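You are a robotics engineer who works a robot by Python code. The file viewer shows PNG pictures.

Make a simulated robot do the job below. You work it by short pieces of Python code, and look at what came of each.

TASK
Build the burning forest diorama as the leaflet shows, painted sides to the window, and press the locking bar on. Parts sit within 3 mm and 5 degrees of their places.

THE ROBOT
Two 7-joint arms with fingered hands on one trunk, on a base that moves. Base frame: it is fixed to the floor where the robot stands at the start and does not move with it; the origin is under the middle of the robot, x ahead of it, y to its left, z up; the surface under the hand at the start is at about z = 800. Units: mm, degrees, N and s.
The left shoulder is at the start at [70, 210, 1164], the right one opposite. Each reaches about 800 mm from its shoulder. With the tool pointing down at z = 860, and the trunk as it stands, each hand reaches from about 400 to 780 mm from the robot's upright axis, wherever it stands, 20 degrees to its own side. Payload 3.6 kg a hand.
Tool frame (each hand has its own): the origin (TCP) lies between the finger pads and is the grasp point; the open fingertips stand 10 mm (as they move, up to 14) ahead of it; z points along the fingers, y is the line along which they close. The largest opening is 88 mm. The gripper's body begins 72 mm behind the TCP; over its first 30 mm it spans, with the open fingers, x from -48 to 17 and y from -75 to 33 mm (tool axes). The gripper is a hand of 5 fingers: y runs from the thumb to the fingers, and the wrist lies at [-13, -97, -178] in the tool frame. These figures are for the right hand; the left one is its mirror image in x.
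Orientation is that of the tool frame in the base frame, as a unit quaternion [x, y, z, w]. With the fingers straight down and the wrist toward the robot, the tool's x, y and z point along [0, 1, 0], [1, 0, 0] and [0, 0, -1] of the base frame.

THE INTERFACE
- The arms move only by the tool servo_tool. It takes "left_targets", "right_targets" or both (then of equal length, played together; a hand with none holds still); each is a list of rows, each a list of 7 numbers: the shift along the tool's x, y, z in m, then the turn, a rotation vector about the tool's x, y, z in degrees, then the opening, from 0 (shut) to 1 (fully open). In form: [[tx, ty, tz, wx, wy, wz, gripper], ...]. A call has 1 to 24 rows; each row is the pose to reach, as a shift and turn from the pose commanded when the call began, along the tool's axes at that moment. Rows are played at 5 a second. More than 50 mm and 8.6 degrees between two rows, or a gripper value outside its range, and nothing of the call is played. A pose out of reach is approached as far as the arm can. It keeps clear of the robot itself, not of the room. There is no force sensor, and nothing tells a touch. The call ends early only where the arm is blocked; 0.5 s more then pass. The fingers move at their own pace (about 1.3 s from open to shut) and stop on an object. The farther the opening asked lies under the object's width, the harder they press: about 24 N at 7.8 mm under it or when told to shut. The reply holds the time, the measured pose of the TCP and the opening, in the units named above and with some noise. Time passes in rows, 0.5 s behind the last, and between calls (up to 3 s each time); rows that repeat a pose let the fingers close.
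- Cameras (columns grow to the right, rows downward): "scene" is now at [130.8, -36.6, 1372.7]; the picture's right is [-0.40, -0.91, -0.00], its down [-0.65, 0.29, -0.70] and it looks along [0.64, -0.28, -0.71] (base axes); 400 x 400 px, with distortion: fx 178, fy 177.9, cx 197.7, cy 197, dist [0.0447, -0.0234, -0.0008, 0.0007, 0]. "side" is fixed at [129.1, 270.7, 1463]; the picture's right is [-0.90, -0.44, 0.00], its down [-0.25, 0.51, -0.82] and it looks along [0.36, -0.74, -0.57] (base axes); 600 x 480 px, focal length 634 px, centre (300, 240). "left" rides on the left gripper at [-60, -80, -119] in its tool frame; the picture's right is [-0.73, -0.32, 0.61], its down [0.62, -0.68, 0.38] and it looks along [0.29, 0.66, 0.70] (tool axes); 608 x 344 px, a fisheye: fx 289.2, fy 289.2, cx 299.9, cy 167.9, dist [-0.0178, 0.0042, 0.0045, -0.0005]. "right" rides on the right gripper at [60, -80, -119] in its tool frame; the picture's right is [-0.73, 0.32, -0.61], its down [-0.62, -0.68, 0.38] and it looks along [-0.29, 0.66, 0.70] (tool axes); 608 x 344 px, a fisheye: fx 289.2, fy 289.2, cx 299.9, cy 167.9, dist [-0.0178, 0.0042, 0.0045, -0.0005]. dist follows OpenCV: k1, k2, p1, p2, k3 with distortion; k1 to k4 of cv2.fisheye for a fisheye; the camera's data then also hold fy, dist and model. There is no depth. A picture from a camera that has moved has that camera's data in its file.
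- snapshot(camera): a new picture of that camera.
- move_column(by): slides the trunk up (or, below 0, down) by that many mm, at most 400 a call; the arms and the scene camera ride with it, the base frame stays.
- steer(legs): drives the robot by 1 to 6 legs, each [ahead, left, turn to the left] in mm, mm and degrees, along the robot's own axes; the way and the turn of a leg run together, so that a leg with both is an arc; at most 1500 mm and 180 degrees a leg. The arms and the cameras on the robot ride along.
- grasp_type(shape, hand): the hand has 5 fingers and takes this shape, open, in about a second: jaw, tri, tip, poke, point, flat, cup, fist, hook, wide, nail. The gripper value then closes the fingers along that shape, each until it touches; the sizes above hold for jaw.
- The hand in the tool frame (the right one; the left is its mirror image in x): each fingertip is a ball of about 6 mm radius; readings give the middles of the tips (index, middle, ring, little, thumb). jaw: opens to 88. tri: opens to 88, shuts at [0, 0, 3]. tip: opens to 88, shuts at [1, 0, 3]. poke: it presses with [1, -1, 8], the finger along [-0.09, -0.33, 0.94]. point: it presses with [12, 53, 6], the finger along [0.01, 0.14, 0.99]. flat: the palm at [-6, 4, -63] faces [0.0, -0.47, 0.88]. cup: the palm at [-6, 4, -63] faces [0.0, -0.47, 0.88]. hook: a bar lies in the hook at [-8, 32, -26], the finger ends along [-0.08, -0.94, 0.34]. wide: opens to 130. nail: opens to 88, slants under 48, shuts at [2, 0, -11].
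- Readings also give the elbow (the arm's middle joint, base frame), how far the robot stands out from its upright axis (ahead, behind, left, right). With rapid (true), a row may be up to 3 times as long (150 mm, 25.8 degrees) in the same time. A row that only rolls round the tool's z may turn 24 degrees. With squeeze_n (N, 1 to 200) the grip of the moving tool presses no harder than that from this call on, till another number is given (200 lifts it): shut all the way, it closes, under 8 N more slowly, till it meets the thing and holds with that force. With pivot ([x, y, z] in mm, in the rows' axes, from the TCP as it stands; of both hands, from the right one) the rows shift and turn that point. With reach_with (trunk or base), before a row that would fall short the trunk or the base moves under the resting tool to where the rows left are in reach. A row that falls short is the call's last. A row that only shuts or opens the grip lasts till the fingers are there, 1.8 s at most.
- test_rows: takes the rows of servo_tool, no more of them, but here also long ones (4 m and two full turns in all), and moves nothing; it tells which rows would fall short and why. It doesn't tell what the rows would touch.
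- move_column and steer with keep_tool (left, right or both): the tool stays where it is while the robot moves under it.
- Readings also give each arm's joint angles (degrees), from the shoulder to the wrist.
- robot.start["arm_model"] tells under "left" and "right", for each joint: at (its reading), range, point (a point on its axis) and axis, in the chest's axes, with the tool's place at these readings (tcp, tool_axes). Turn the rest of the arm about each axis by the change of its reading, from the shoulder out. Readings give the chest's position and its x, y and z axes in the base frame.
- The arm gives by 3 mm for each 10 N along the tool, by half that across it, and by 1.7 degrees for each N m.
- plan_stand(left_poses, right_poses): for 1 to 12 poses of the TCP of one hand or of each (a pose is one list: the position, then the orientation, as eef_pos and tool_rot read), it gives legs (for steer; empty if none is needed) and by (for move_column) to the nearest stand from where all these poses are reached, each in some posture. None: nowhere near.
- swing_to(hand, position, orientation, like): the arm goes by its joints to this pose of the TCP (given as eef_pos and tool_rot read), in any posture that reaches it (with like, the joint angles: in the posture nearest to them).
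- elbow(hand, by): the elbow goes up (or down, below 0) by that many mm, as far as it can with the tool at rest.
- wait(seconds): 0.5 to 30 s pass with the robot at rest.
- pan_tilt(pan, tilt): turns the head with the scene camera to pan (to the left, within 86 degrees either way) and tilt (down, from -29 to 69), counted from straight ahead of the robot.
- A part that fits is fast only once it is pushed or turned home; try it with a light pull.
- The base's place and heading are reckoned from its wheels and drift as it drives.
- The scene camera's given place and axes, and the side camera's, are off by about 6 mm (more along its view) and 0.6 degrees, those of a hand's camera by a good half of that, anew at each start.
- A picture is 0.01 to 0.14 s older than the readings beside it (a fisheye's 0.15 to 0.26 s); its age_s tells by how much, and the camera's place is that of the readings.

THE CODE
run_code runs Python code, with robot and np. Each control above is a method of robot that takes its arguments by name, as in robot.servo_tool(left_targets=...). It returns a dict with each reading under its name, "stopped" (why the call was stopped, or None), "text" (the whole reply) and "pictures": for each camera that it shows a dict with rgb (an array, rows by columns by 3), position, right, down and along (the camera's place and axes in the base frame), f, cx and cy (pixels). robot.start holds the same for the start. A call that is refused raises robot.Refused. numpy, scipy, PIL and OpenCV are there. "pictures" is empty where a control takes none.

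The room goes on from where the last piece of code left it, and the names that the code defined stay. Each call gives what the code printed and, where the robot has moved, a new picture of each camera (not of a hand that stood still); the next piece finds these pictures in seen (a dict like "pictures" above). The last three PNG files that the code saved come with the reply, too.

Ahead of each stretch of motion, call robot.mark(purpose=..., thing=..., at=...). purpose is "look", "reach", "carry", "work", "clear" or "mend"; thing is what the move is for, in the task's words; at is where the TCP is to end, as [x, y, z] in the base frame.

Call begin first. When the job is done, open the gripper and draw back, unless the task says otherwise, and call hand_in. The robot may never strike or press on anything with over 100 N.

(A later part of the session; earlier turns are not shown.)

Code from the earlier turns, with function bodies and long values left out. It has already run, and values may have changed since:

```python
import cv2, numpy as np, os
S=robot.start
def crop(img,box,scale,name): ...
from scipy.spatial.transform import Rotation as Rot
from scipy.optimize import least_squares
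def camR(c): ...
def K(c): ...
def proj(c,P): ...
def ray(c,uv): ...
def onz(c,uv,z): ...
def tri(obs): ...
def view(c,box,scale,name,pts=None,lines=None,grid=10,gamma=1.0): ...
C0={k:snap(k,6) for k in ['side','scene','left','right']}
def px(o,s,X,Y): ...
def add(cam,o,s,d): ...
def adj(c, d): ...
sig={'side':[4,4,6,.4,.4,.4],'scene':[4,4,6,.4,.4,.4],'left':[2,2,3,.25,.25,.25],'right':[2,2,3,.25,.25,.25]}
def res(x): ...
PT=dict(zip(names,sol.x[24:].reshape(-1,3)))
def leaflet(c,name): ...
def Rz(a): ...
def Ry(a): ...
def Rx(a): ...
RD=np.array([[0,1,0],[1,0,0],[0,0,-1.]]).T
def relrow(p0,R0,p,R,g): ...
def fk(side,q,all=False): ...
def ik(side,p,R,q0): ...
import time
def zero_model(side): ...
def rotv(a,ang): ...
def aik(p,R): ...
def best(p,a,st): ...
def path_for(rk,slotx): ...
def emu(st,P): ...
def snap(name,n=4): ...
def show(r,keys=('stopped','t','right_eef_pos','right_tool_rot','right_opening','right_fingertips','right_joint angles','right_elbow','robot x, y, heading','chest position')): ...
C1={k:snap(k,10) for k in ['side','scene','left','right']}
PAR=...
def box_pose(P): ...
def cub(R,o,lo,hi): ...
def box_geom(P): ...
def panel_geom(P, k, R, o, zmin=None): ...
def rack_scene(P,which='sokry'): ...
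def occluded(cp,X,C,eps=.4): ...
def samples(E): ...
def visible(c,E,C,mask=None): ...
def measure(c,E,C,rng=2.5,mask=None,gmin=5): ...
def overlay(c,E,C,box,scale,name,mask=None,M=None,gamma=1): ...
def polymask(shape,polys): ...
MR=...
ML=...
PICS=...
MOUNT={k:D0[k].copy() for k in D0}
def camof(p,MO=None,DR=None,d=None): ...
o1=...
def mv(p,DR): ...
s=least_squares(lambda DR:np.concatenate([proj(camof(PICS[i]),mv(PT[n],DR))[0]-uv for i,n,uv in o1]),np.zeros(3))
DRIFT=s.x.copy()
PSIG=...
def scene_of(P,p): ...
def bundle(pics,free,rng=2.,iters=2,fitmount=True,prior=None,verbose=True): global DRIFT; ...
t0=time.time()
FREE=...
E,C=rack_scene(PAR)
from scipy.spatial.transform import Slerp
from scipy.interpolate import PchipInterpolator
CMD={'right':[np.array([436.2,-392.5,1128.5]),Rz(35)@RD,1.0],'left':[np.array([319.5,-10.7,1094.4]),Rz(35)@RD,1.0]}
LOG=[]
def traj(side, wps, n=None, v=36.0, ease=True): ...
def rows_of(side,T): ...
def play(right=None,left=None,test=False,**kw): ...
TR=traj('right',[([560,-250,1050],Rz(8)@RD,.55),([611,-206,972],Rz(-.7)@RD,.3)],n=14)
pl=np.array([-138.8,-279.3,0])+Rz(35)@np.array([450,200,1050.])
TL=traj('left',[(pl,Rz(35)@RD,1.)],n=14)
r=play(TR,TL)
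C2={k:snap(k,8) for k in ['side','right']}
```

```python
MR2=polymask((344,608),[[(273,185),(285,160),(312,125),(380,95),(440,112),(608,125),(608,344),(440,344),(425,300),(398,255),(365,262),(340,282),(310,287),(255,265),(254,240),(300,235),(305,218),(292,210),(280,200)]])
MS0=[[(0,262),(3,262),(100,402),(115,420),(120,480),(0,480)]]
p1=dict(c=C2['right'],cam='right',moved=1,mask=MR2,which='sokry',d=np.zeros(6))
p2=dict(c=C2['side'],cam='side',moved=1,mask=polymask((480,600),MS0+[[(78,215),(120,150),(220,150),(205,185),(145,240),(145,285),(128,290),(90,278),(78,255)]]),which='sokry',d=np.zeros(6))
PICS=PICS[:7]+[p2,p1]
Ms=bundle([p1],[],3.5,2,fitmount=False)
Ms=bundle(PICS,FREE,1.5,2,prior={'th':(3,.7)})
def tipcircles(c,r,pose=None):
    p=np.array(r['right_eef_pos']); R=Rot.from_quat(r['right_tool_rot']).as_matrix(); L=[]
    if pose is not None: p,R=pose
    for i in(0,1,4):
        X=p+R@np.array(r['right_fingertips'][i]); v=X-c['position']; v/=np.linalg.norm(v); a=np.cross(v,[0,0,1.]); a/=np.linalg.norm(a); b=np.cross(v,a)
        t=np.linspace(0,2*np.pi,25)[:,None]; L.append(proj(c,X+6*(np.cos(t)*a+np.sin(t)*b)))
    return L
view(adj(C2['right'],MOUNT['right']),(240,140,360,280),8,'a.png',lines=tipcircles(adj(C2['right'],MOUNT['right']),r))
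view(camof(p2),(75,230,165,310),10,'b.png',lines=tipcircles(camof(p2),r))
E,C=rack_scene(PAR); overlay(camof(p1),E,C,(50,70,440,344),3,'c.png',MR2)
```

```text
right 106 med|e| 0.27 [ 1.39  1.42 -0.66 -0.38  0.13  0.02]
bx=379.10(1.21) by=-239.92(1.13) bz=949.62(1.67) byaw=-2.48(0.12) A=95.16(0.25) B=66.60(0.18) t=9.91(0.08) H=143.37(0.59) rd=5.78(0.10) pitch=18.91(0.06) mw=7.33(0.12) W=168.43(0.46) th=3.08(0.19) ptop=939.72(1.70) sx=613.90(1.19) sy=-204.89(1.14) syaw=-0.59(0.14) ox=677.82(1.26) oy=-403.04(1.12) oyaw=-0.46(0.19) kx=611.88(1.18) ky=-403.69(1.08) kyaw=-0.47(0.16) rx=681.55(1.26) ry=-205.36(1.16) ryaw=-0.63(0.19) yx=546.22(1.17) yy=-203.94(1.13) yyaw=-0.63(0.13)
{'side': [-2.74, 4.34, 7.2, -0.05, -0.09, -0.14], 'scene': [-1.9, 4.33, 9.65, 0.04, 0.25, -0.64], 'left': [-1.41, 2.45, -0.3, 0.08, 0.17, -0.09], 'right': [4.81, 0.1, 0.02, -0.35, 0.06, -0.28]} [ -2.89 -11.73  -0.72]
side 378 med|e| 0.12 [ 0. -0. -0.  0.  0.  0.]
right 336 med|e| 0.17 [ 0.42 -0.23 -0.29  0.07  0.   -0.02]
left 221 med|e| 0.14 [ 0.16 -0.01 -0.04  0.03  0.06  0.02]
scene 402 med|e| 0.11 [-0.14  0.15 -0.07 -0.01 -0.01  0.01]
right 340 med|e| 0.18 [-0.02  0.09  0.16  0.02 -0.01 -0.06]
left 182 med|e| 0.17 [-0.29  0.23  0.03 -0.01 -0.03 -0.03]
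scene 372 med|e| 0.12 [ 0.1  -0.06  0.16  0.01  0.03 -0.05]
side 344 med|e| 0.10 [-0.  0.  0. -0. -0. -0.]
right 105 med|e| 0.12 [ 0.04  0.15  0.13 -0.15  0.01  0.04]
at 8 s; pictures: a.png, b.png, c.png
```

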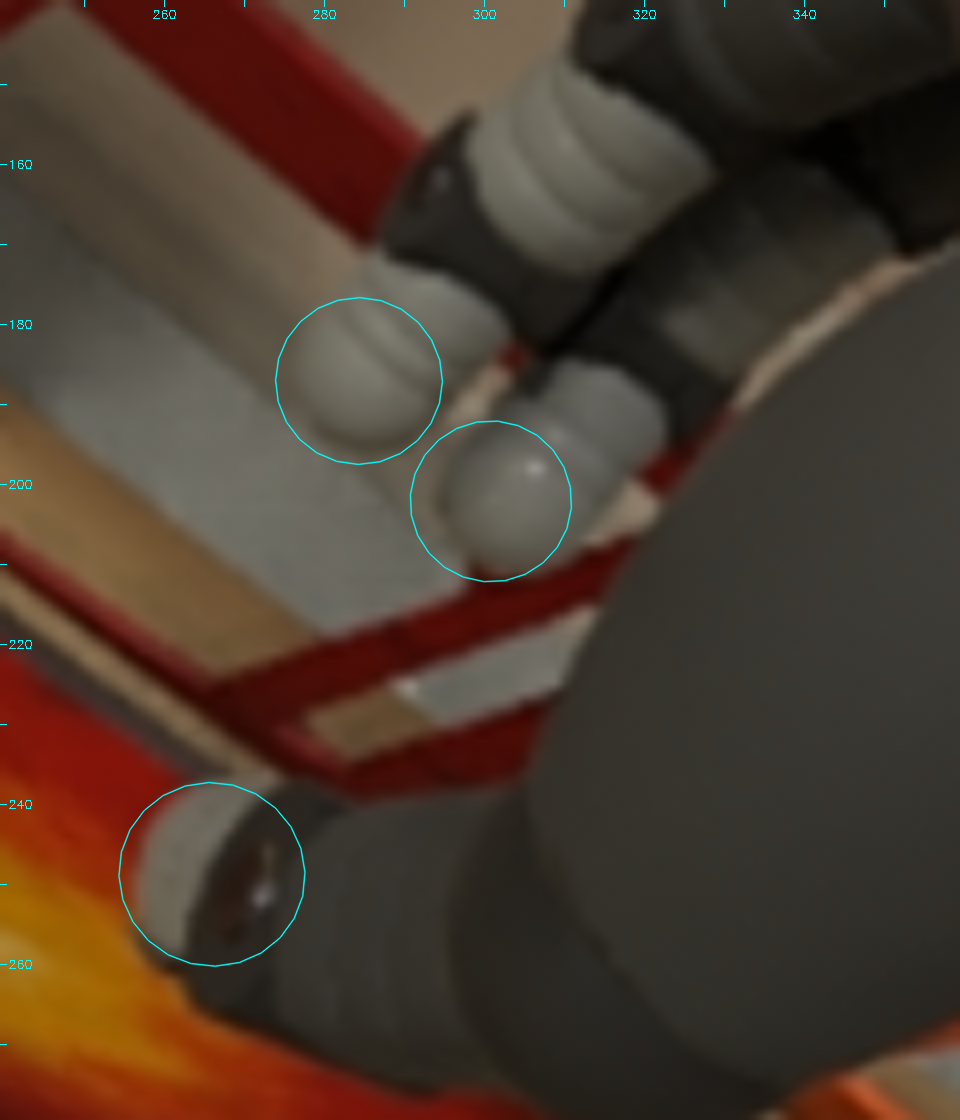

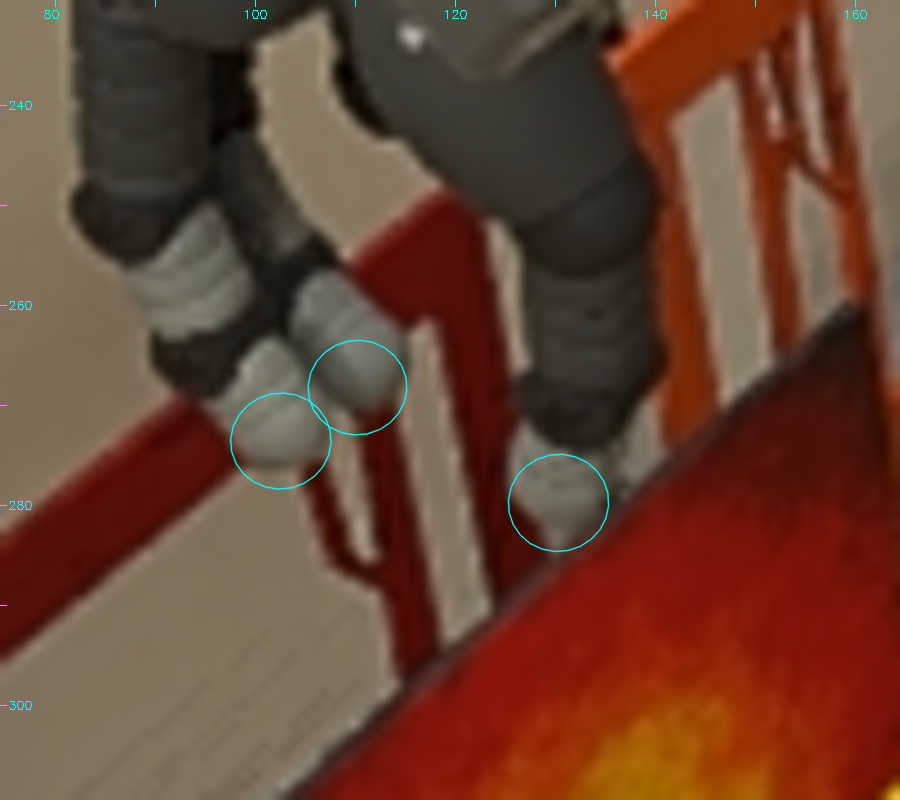

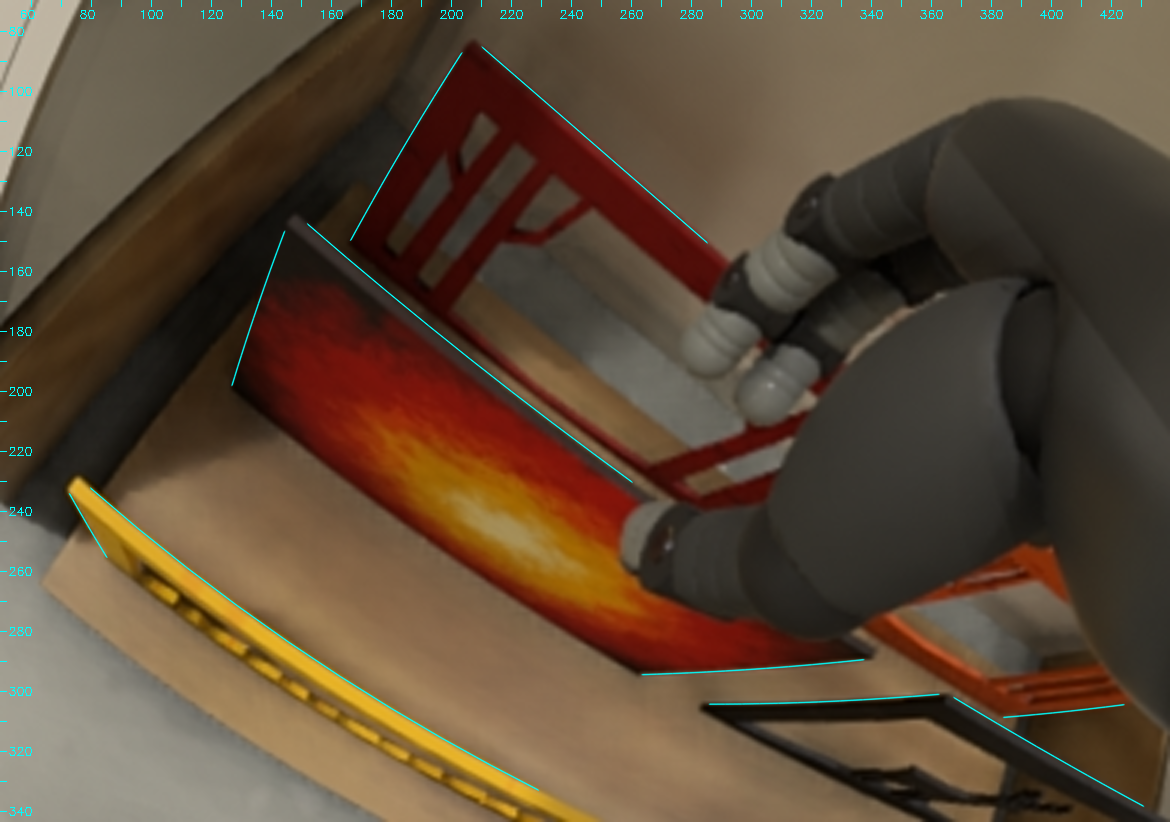

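```python
import re
def sync(side='right',n=24):
    rs=np.random.RandomState(0); A=[];Bv=[]
    tips=np.array(LOG[-1][4]['right_fingertips'])
    for i in range(n):
        s=rs.uniform(-1,1,3)*400
        t=robot.test_rows(right_targets=[list(s/1000)+[0,0,0,CMD['right'][2]]])['text']
        f=np.array(eval(t.split('(base frame): ')[1].split('\n')[0]))
        A+=list(tips+s); Bv+=list(f)
    A=np.array(A);Bv=np.array(Bv); R,_=Rot.align_vectors(Bv-Bv.mean(0),A-A.mean(0)); R=R.as_matrix(); p=Bv.mean(0)-R@A.mean(0)
    print('resid',np.std(Bv-(A@R.T+p)),'dp',np.round(p-CMD['right'][0],2),'dr',np.round(np.degrees(Rot.from_matrix(R@CMD['right'][1].T).as_rotvec()),3))
    return p,R
ps,Rs_=sync()
```

```text
resid 0.4810659000599918 dp [-1.67 -0.16  0.7 ] dr [ 0.033  0.105 -0.124]
at 8 s; pictures: scene, side
```

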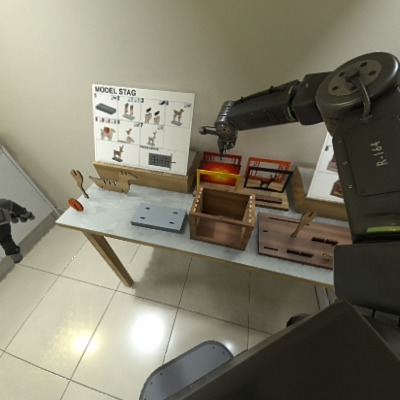

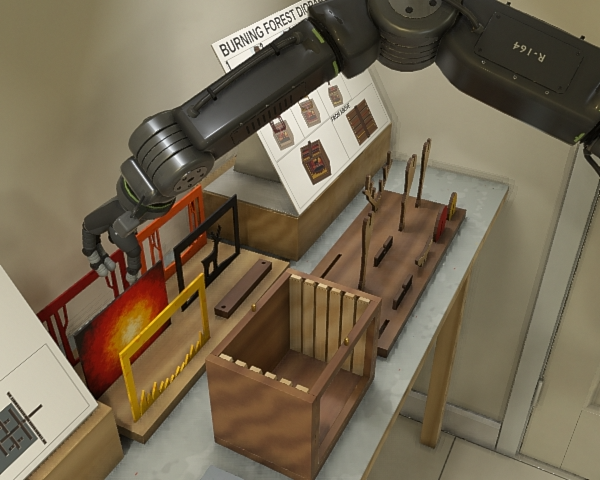

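```python
def c2t(c,p,q):
    R=Rot.from_quat(q).as_matrix(); return R.T@(np.array(c['position'])-p), camR(c)@R
a=c2t(S['pictures']['right'],np.array(S['right_eef_pos']),S['right_tool_rot']); print(a)
b=c2t(r['pictures']['right'],np.array(r['right_eef_pos']),r['right_tool_rot']); print(b)
CT=(a[0]+b[0])/2; U,_,Vt=np.linalg.svd(a[1]+b[1]); CR=U@Vt
def tool_of(c):
    # c: uncorrected picture -> tool pose of its reading
    R=camR(c).T@CR; return np.array(c['position'])-R@CT,R
print(r['right_eef_pos'],tool_of(C2['right'])[0],tool_of(r['pictures']['right'])[0],tool_of(snap('right',1))[0],ps)
print(r['chest position'],r['chest axes'])
pf,Rf=fk('right',r['right_joint angles']); print(np.array(r['chest position'])+np.array(r['chest axes']).T@pf)
```

```text
(array([  61.46930696,  -80.06930696, -119.60004341]), array([[-0.72688456,  0.3223339 , -0.60641545],
       [-0.62298096, -0.68109614,  0.38471129],
       [-0.28902173,  0.65742597,  0.69588615]]))
Traceback (most recent call last):
  File "code20", line 5, in <module>
    b=c2t(r['pictures']['right'],np.array(r['right_eef_pos']),r['right_tool_rot']); print(b)
          ~~~~~~~~~~~~~^^^^^^^^^
KeyError: 'right'
at 8 s; pictures: none, as the robot has not moved
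```

```python
print(r['pictures'].keys())
CT=np.array([60.,-80,-119]); U,_,Vt=np.linalg.svd(a[1]); CR=U@Vt
def tool_of(c):
    R=camR(c).T@CR; return np.array(c['position'])-R@CT,R
print('start',S['right_eef_pos'],tool_of(S['pictures']['right'])[0],tool_of(C0['right'])[0])
print('C1',tool_of(C1['right'])[0])
print(r['right_eef_pos'],tool_of(C2['right'])[0],tool_of(snap('right',1))[0],ps)
print(r['chest position'],r['chest axes'])
pf,Rf=fk('right',r['right_joint angles']); print(np.array(r['chest position'])+np.array(r['chest axes']).T@pf)
print(np.degrees(Rot.from_matrix(tool_of(C2['right'])[1]@Rs_.T).as_rotvec()))
```

```text
dict_keys([])
start [409.3, -424.4, 1127.6] [ 409.23154329 -422.93154329 1128.20221847] [ 409.23154329 -422.93154329 1128.20221847]
C1 [ 436.55362863 -392.49218961 1129.26694235]
[612.1, -205.8, 974.3] [ 611.59325131 -206.40481824  975.14253725] [ 611.59325131 -206.40481824  975.14253725] [ 609.33392449 -206.1572933   972.69827549]
[-138.7, -277.1, 1163.1] [[0.8205, 0.5717, -0.0028], [-0.5717, 0.8205, 0.0], [0.0023, 0.0016, 1.0]]
[ 609.06605478 -205.19447504  974.58712781]
[-0.2122924   0.22110527  0.22772788]
at 8 s; pictures: none, as the robot has not moved
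```

```python
CMD['right'][0],CMD['right'][1]=ps,Rs_
def tool_est(p): return tool_of(adj(p['c'],p['d']))
te,Re=tool_est(p1); print(te)
off=te-CMD['right'][0]; print('off',off)
tgt=np.array([PAR['sx'],PAR['sy'],PAR['ptop']-2.8])-off*.85
Rg=Rz(PAR['syaw'])@RD
T=traj('right',[(tgt,Rg,.2)],n=4)
T+=[(tgt,Rg,.2),(tgt,Rg,0.)]
r=play(T,squeeze_n=15)
C3={k:snap(k,8) for k in ['side','right']}
view(C3['right'],(100,100,400,344),4,'a.png')
view(C3['side'],(60,220,200,400),6,'b.png')
```

```text
[ 611.27769527 -206.7866252   974.93470818]
off [ 1.94377078 -0.6293319   2.2364327 ]
right t 10.7 cmd [ 612.2 -204.4  935. ] meas-cmd [-0.4 -0.8 -1.5] [-0.08 -0.08 -0.05] open 1.9 stopped None
   q [-65.6, 145.3, 31.3, 72.4, 83.3, -42.5, 81.0] chest z 1163.1 tips [[6.2, 4.1, 3.0], [-8.9, 3.4, 3.3], [0.2, -6.2, 1.9]]
at 11 s; pictures: scene, right, side, a.png, b.png
```

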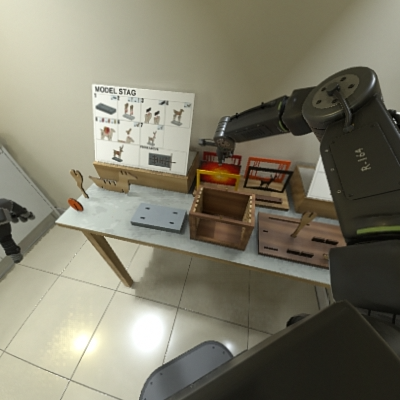

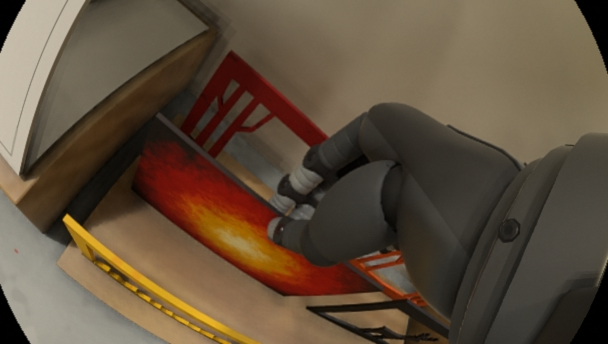

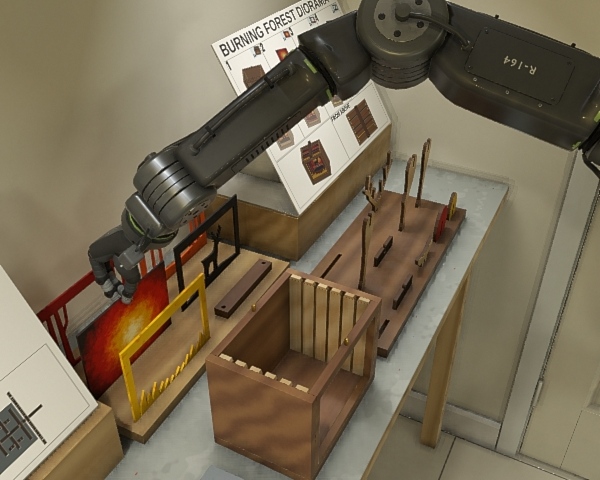

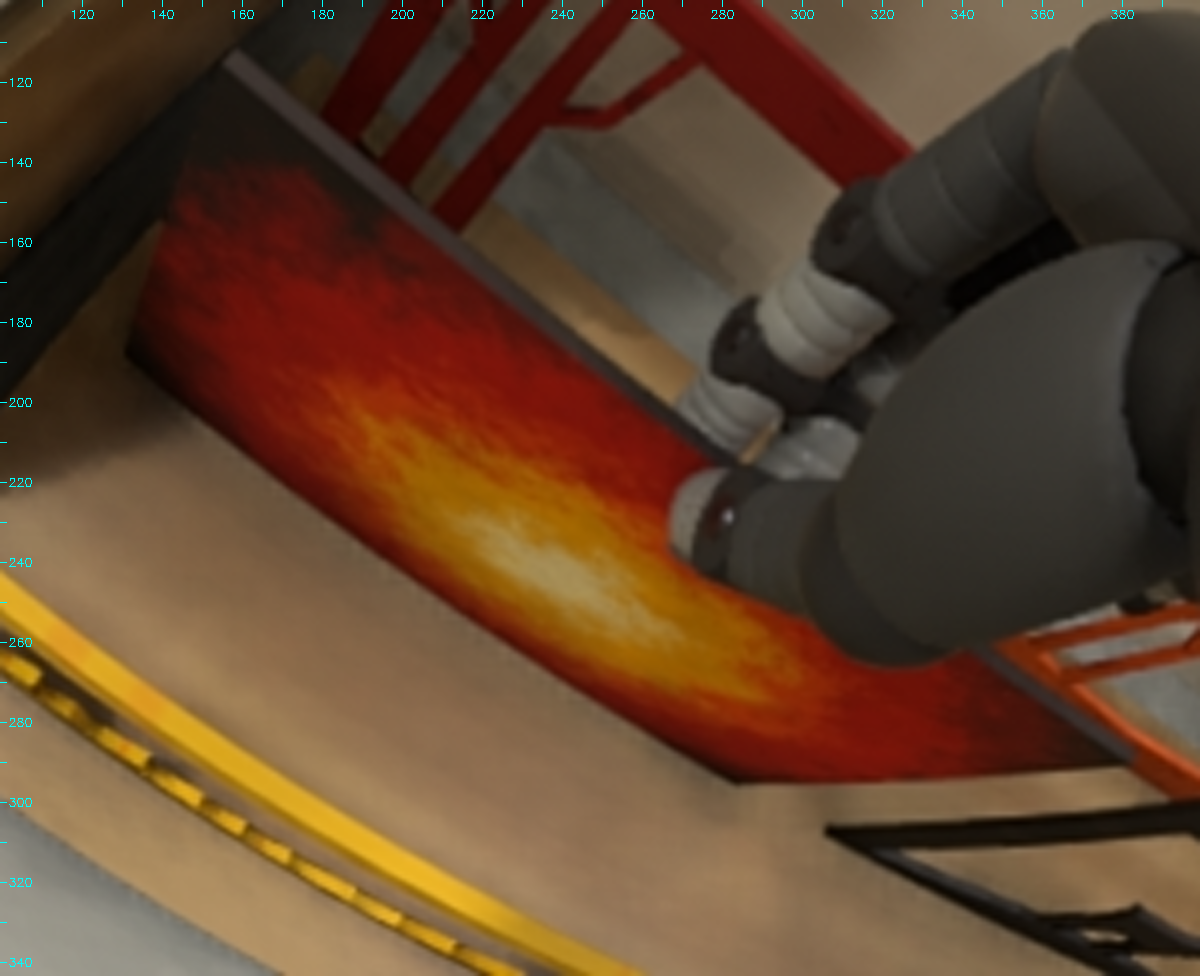

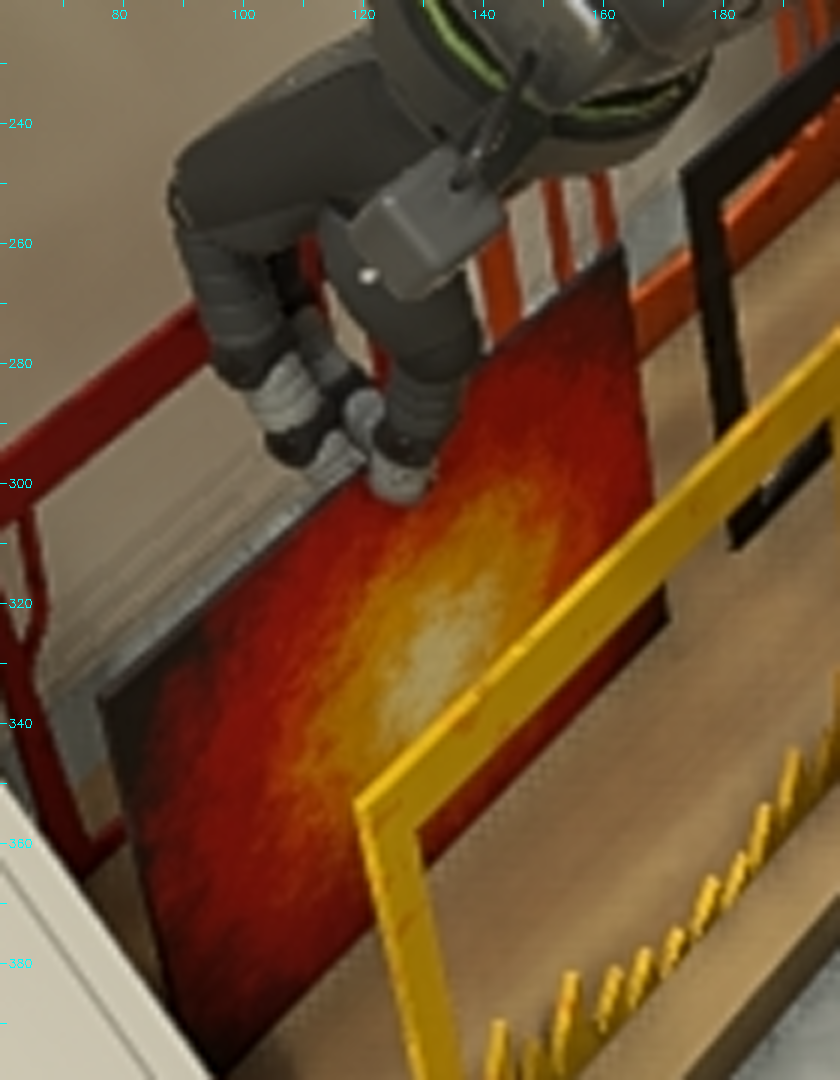

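```python
def slot(i,P=None):  # i=0 rear ... 4 at the window
    P=PAR if P is None else P; R,o=box_pose(P); return o+R@np.array([(2-i)*P['pitch'],0,0])
Rb=Rz(PAR['byaw'])@RD
p0=CMD['right'][0]; s0=slot(0); print(s0)
T=traj('right',[(p0+[1,0,30],Rg,0),(p0+[-6,-1,110],Rg,0),([560,-214,1092],Rz(-1)@RD,0),([470,-234,1102],Rb,0),([s0[0]+1,s0[1],1092],Rb,0)],n=18)
T=T[:1]+T[1:]
print(np.round([t[0] for t in T]))
tt=play(T,test=True); print(tt)
if 'every row' in tt:
    robot.mark(purpose='carry',thing='fire backdrop panel',at=[float(s0[0]),float(s0[1]),946])
    r=play(T)
    C4={k:snap(k,8) for k in ['side','right']}
    view(C4['right'],(60,100,400,344),4,'a.png')
    view(C4['side'],(180,130,400,420),4,'b.png')
```

```text
[ 416.87710258 -241.55144906  949.61583361]
[[ 612. -204.  939.]
 [ 613. -204.  948.]
 [ 613. -204.  962.]
 [ 613. -204.  983.]
 [ 611. -205. 1007.]
 [ 609. -205. 1030.]
 [ 605. -206. 1050.]
 [ 592. -208. 1070.]
 [ 573. -212. 1086.]
 [ 553. -215. 1094.]
 [ 532. -220. 1097.]
 [ 509. -226. 1100.]
 [ 486. -231. 1102.]
 [ 463. -235. 1102.]
 [ 444. -238. 1099.]
 [ 430. -240. 1096.]
 [ 422. -241. 1093.]
 [ 418. -242. 1092.]]
every row is in reach
right 
right t 14.8 cmd [ 417.9 -241.6 1092. ] meas-cmd [0.3 0.3 1.6] [0.08 0.08 0.05] open 0.4 stopped None
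   q [-24.6, 132.2, 31.3, 121.6, 84.0, -71.1, 96.9] chest z 1163.3 tips [[7.1, 2.4, 1.0], [-9.7, 2.7, 3.1], [-2.6, -7.9, 2.4]]
at 15 s; pictures: scene, right, side, a.png, b.png
```

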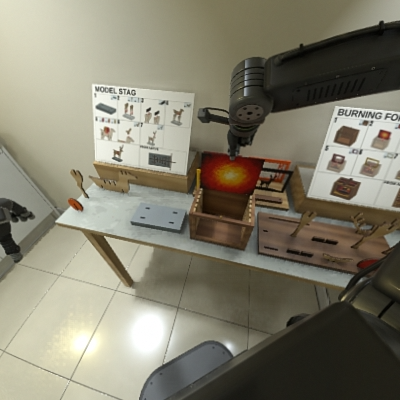

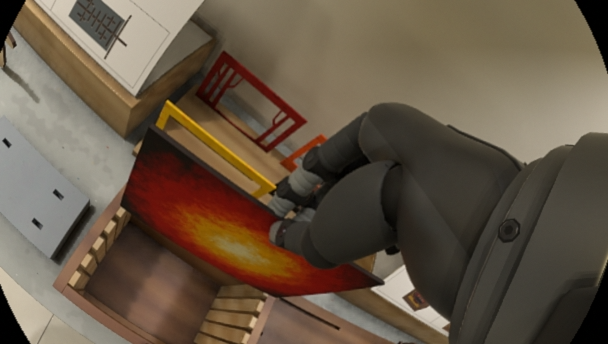

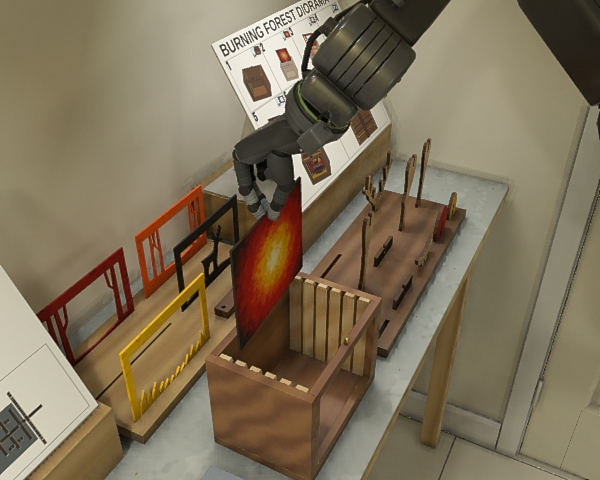

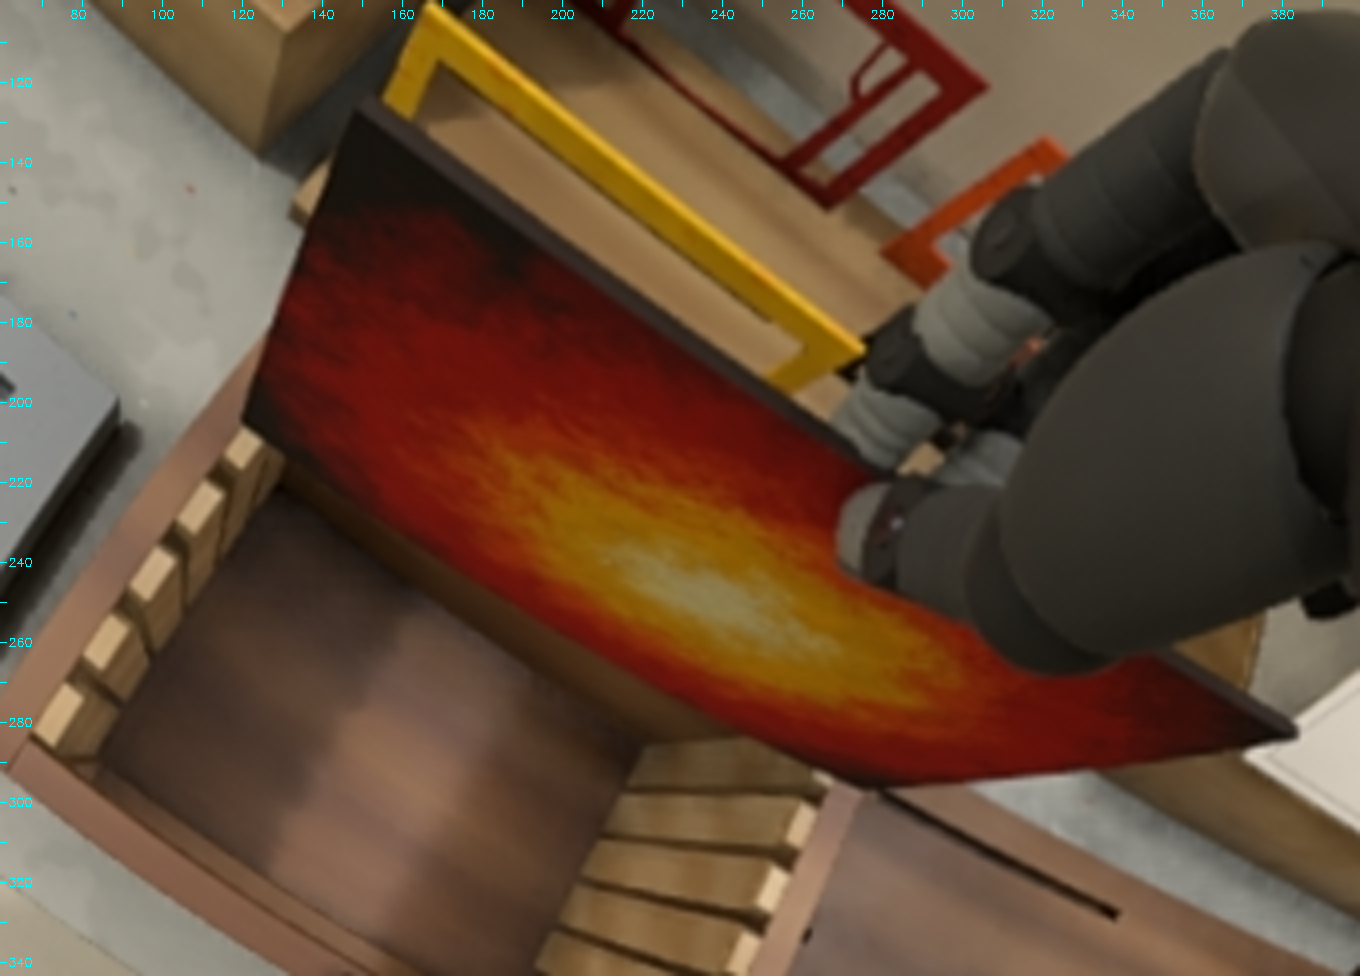

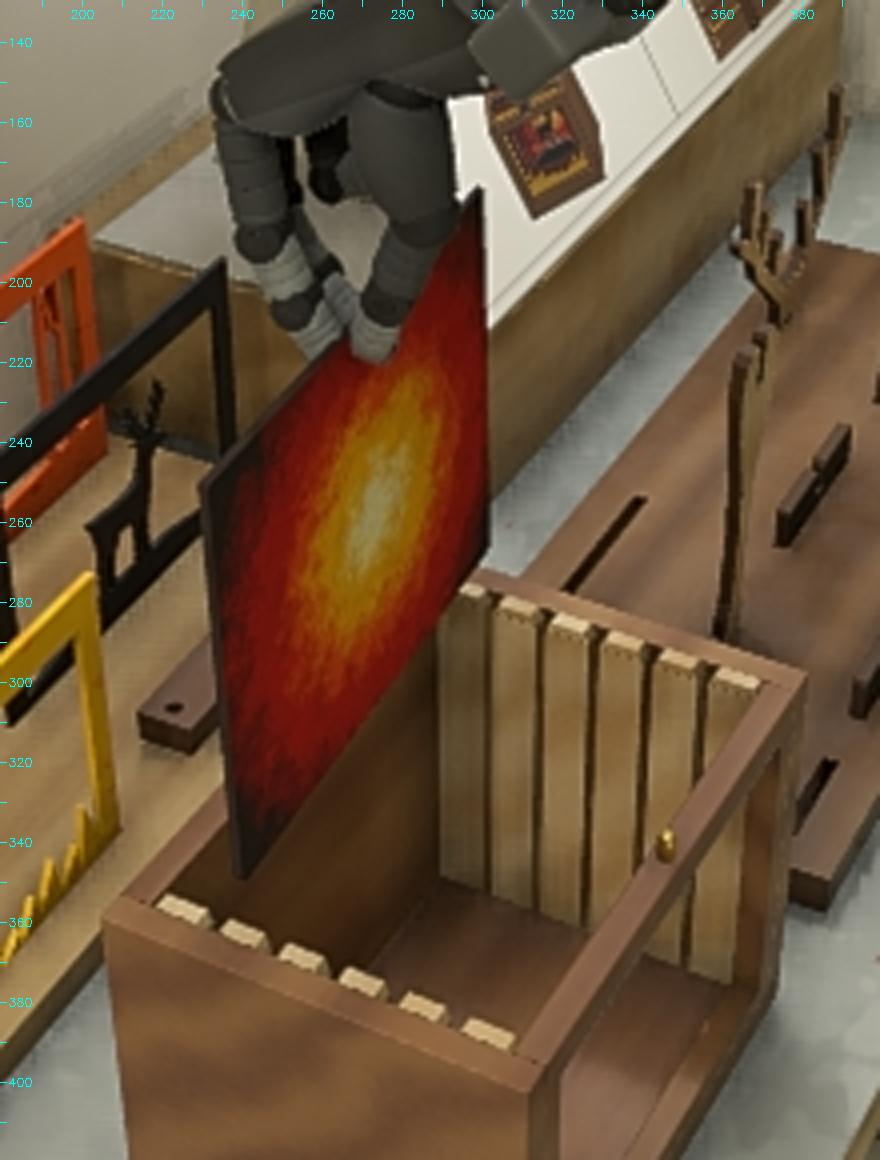

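```python
def held_pose(P,tag='h'):
    return Rz(P[tag+'_rz'])@Ry(P[tag+'_ry'])@Rx(P[tag+'_rx']),np.array([P[tag+'_x'],P[tag+'_y'],P[tag+'_z']])
HK=['_x','_y','_z','_rx','_ry','_rz']
def mkscene(which,inbox,k,tag):
    def sc(P):
        E,C=rack_scene(P,which)
        Rb_,ob=box_pose(P)
        for i,kk in enumerate(inbox):
            o=slot(i,P)+[0,0,P['seat']]; e,c=panel_geom(P,kk,Rb_,o); C+=c
        if k:
            e,c=panel_geom(P,k,*held_pose(P,tag)); E+=e; C+=c
        return E,C
    return sc
PAR['seat']=-2.
MR3=polymask((344,608),[[(264,208),(275,180),(300,150),(312,138),(380,95),(440,112),(608,125),(608,344),(440,344),(440,315),(400,262),(385,256),(350,266),(335,272),(312,268),(295,254),(265,246),(264,225)]])
def sidemask(c,pose):
    # rough hand silhouette in the side picture
    p,R=pose; m=np.zeros((480,600),np.uint8)
    for q,rad in [([0,-7,0],9),([0,-14,-15],11),([0,-25,-35],14),([0,-30,-60],20),([0,6,0],13),([0,16,-12],16),([0,26,-30],18),([0,20,-60],22),([-10,-10,-70],35),([-10,-50,-110],50),([60,-80,-119],24),([-13,-97,-178],60)]:
        X=p+R@np.array(q,float); uv=proj(c,X)[0]; cv2.circle(m,(int(uv[0]),int(uv[1])),int(rad*c['f']/np.linalg.norm(X-c['position']))+2,1,-1)
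    return (m>0)|polymask((480,600),MS0)
def newpics(Cn,which,inbox,k,tag):
    sc=mkscene(which,inbox,k,tag)
    pr=dict(c=Cn['right'],cam='right',moved=1,mask=MR3,scene=sc,d=np.zeros(6))
    psd=dict(c=Cn['side'],cam='side',moved=1,scene=sc,d=np.zeros(6)); psd['mask']=sidemask(camof(psd),tool_of(Cn['right']))
    return pr,psd
def init_held(tag,pr,psd,cr,cs):
    te,Re=tool_est(pr); x0=np.r_[te+[0,0,5],0,0,PAR['byaw']]
    W=PAR['W']/2; cn={'TL':[-1.5,W,0],'TR':[-1.5,-W,0],'BL':[-1.5,W,-PAR['PH']],'BR':[-1.5,-W,-PAR['PH']]}
    def f(x):
        R,o=held_pose(dict(zip([tag+k for k in HK],x)),tag)
        return np.concatenate([proj(camof(p),o+R@np.array(cn[n]))[0]-uv for p,d in((pr,cr),(psd,cs)) for n,uv in d.items()])
    s=least_squares(f,x0); print(np.round(s.x,1),np.round(s.fun,1)); PAR.update(zip([tag+k for k in HK],s.x))
def report(tag,i,pr):
    R,o=held_pose(PAR,tag); Rb_,ob=box_pose(PAR); s=slot(i); W=PAR['W']/2
    for n,q in (('BL',[0,W,-PAR['PH']]),('BR',[0,-W,-PAR['PH']]),('TL',[0,W,0]),('TR',[0,-W,0])):
        print(n,np.round(Rb_.T@(o+R@np.array(q)-s)-[0,q[1],0],2),end='; ')
    print('\nrot in box',np.round(np.degrees(Rot.from_matrix(Rb_.T@R).as_rotvec()),2))
    te,Re=tool_est(pr); print('in tool',np.round(Re.T@(o-te),1),np.round(np.degrees(Rot.from_matrix(RD@Re.T@R).as_rotvec()),2),'tool-cmd',np.round(te-CMD['right'][0],1))
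pr,psd=newpics(C4,'okry','','s','h1')
init_held('h1',pr,psd,{k:px((60,100),4,*v) for k,v in dict(TL=(358,108),BL=(241,415),BR=(878,790),TR=(1295,740)).items()},{k:px((180,130),4,*v) for k,v in dict(TL=(210,485),BL=(245,878),BR=(490,550),TR=(482,187)).items()})
H1=['h1'+k for k in HK]
Ms=bundle([pr,psd],H1+['PH'],2.5,2,fitmount=False)
PICS+= [pr,psd]
Ms=bundle(PICS,FREE+H1+['PH'],1.5,2,prior={'th':(3,.7)})
report('h1',0,pr)
E,C=pr['scene'](PAR); overlay(camof(pr),E,C,(40,100,400,344),4,'a.png',pr['mask']); overlay(camof(psd),E,C,(180,130,400,420),4,'b.png',psd['mask'])
```

```text
[ 4.1490e+02 -2.4230e+02  1.0996e+03  8.0000e-01  7.0000e-01  2.3000e+00] [ 0.3 -0.3  1.2  1.1 -3.1 -1.   2.3 -0.2  0.3  0.7 -0.7  2.  -0.2 -0.7
  1.4 -0.4]
h1_x=416.02(0.26) h1_y=-242.73(0.26) h1_z=1098.51(0.48) h1_rx=0.88(0.15) h1_ry=1.34(0.19) h1_rz=2.30(0.09) PH=129.03(0.89)
right 212 med|e| 0.15 [ 0.77 -0.07  0.87  0.09  0.12 -0.01]
side 372 med|e| 0.12 [-0. -0.  0.  0. -0.  0.]
bx=379.25(1.07) by=-239.07(0.99) bz=949.25(1.63) byaw=-2.48(0.11) A=95.29(0.24) B=66.68(0.17) t=9.92(0.07) H=143.26(0.52) rd=5.78(0.09) pitch=18.94(0.06) mw=7.34(0.10) W=168.55(0.44) th=3.10(0.18) ptop=939.45(1.66) sx=614.27(1.05) sy=-204.10(1.00) syaw=-0.61(0.14) ox=677.99(1.13) oy=-402.19(1.04) oyaw=-0.51(0.17) kx=612.14(1.07) ky=-403.05(0.99) kyaw=-0.52(0.15) rx=682.02(1.11) ry=-204.59(1.02) ryaw=-0.62(0.17) yx=546.55(1.03) yy=-203.16(0.98) yyaw=-0.64(0.13) h1_x=416.22(1.08) h1_y=-241.99(0.97) h1_z=1098.31(1.63) h1_rx=0.90(0.16) h1_ry=1.34(0.19) h1_rz=2.27(0.15) PH=129.18(0.98)
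{'side': [-3.57, 5.43, 6.4, 0.01, -0.08, -0.12], 'scene': [-2.71, 4.4, 9.54, 0.05, 0.24, -0.63], 'left': [-2.13, 2.61, 0.4, 0.11, 0.18, -0.09], 'right': [4.69, -0.39, 0.35, -0.31, 0.08, -0.26]} [ -3.33 -11.47  -0.74]
side 378 med|e| 0.12 [ 0. -0. -0.  0.  0. -0.]
right 336 med|e| 0.17 [ 0.4  -0.17 -0.29  0.06 -0.02 -0.03]
left 221 med|e| 0.14 [ 0.15 -0.02 -0.03  0.02  0.05  0.01]
scene 402 med|e| 0.12 [-0.14  0.14 -0.05 -0.01 -0.01  0.01]
right 340 med|e| 0.18 [-0.1   0.13 -0.01 -0.01 -0.02 -0.06]
left 182 med|e| 0.17 [-0.34  0.26  0.05 -0.01 -0.03 -0.03]
scene 372 med|e| 0.12 [ 0.08 -0.04  0.15  0.01  0.03 -0.05]
side 344 med|e| 0.11 [ 0.  0.  0. -0.  0. -0.]
right 106 med|e| 0.14 [-0.28  0.09 -0.11 -0.17 -0.03  0.05]
right 212 med|e| 0.13 [ 0.4  -0.08  0.42  0.06  0.08  0.  ]
side 372 med|e| 0.12 [-0. -0.  0.  0. -0.  0.]
BL [-10.95   0.17  21.26]; BR [ 2.97  0.76 18.61]; TL [ -7.78  -1.61 150.39]; TR [  6.14  -1.01 147.74]; 
rot in box [0.84 1.37 4.75]
in tool [-0.2 -2.9 -4.5] [0.95 1.25 4.65] tool-cmd [ 1.2 -0.3  1.8]
at 15 s; pictures: a.png, b.png
```

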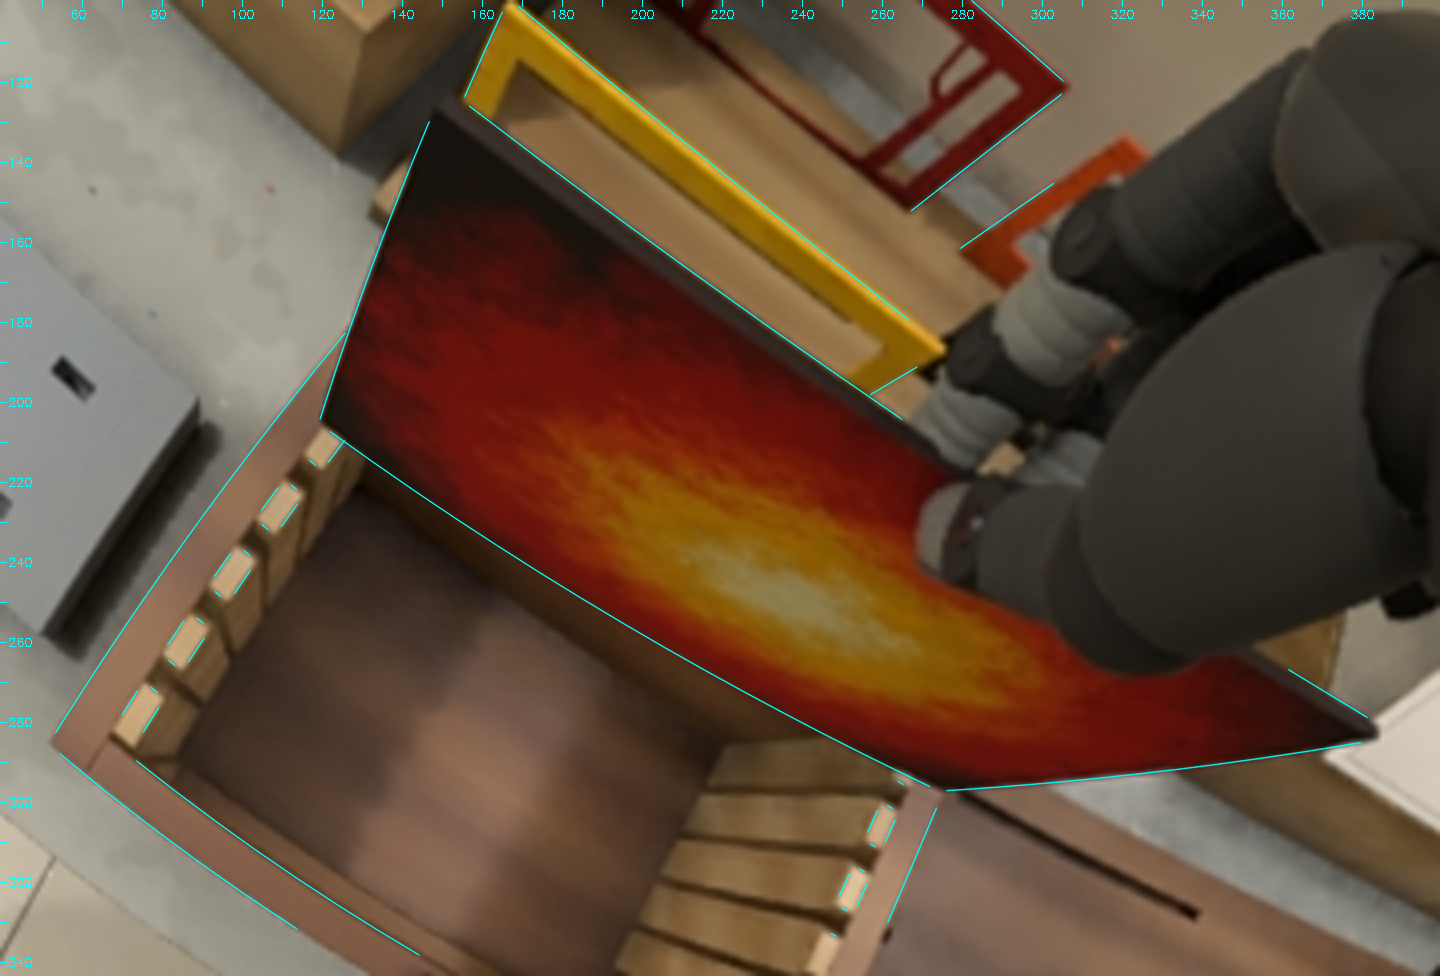

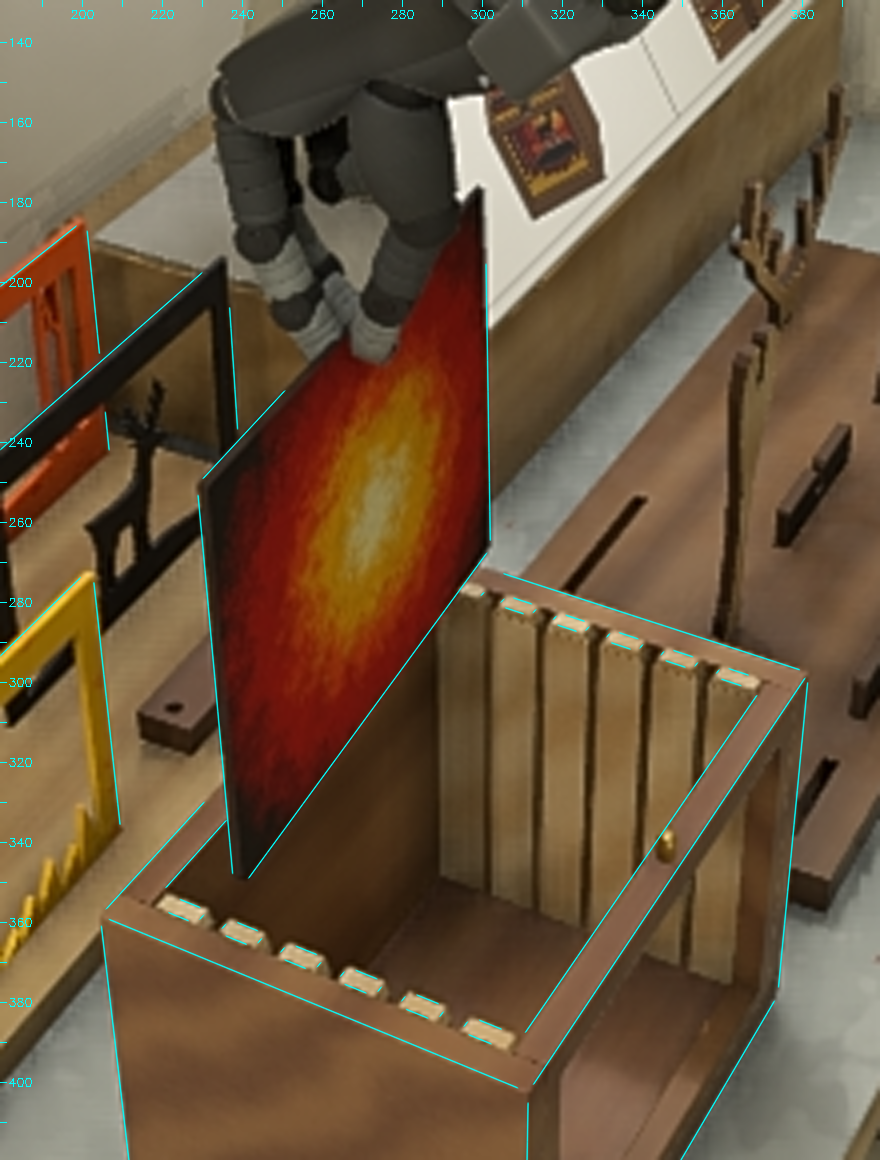

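```python
def locate(Cn,which,inbox,k,tag,prev,i,rng=2.5,extra=(),pred=None):
    pr,psd=newpics(Cn,which,inbox,k,tag)
    if pred is not None:
        R,o=pred; e=Rot.from_matrix(R).as_euler('ZYX',degrees=True); PAR.update(zip([tag+q for q in HK],[*o,e[2],e[1],e[0]]))
    else: PAR.update({tag+q:PAR[prev+q] for q in HK})
    F=[tag+q for q in HK]+list(extra)
    bundle([pr,psd],F,rng,2,fitmount=False,verbose=False)
    bundle([pr,psd],F,1.3,2,fitmount=False)
    report(tag,i,pr); return pr,psd
def shots(n=8): return {k:snap(k,n) for k in ['side','right']}
rr=robot.snapshot(camera='right'); print({k:v for k,v in rr.items() if k!='pictures'},rr['pictures']['right']['age_s'],rr['pictures']['right']['position'],C4['right']['position'])
C5=shots()
pr,psd=locate(C5,'okry','','s','h2','h1',0)
```

```text
{'stopped': None, 'text': 'taken', 'taken': ''} 0.185 [ 341.5 -178.  1212.9] [ 341.5 -178.  1212.9]
h2_x=416.22(0.21) h2_y=-241.99(0.26) h2_z=1098.31(0.35) h2_rx=0.90(0.15) h2_ry=1.34(0.11) h2_rz=2.28(0.09)
right 212 med|e| 0.13 [ 0.39 -0.08  0.42  0.06  0.08  0.  ]
side 372 med|e| 0.12 [-0. -0.  0.  0. -0.  0.]
BL [-10.95   0.17  21.26]; BR [ 2.97  0.77 18.6 ]; TL [ -7.78  -1.61 150.39]; TR [  6.14  -1.01 147.73]; 
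rot in box [0.85 1.37 4.75]
in tool [-0.2 -2.9 -4.5] [0.95 1.25 4.65] tool-cmd [ 1.2 -0.3  1.8]
at 15 s; pictures: none, as the robot has not moved
```

```python
def aligned(tag,i,hbot,off=np.zeros(3)):
    # commanded tool pose that puts the held panel square in groove i with its lower edge hbot above the box top
    R,o=held_pose(PAR,tag); Rb_,_=box_pose(PAR); od=slot(i)+[0,0,PAR['PH']+hbot]; dR=Rb_@R.T
    pa=CMD['right'][0]+off
    return od+dR@(pa-o)-off*0, dR@CMD['right'][1], (Rb_,od)
def smooth(side,wps,fr):
    # rows at given fractions of the path
    T=traj(side,wps,n=400,ease=False); return [T[max(0,int(round(f*400))-1)] for f in fr]
pa,Ra,pred=aligned('h1',0,4.,off=np.array([.5,0,.8]))
print(pa,CMD['right'][0])
T=smooth('right',[(pa,Ra,0.)],[.2,.55,.85,.98,1.])
r=play(T)
C5=shots()
pr,psd=locate(C5,'okry','','s','h2',None,0,pred=pred,rng=3)
E,C=pr['scene'](PAR); view(C5['right'],(60,150,320,344),5,'a.png'); view(C5['side'],(200,240,340,400),7,'b.png')
```

```text
[ 419.40460833 -240.55007651 1076.96673199] [ 417.87710258 -241.55144906 1092.        ]
right t 16.1 cmd [ 419.4 -240.6 1077. ] meas-cmd [-0.   0.6  0. ] [-0.    0.3   0.17] open 0.3 stopped None
   q [-27.2, 135.4, 30.8, 122.1, 82.4, -72.4, 104.5] chest z 1163.3 tips [[7.1, 2.4, 1.0], [-9.7, 2.7, 3.1], [-0.3, -7.9, 1.6]]
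h2_x=415.97(0.21) h2_y=-240.68(0.24) h2_z=1082.93(0.35) h2_rx=0.00(0.15) h2_ry=0.29(0.12) h2_rz=-2.46(0.09)
right 230 med|e| 0.16 [ 0.84 -0.1  -1.01  0.14 -0.05 -0.14]
side 363 med|e| 0.12 [ 0. -0.  0.  0.  0.  0.]
BL [-1.81 -0.01  4.51]; BR [-1.75 -0.01  4.5 ]; TL [-1.1600e+00 -1.0000e-02  1.3369e+02]; TR [-1.1000e+00 -1.0000e-02  1.3368e+02]; 
rot in box [0.   0.29 0.02]
in tool [-0.2 -2.8 -4.2] [1.07 1.36 4.45] tool-cmd [-0.6 -0.3  1.8]
at 16 s; pictures: scene, right, side, a.png, b.png
```

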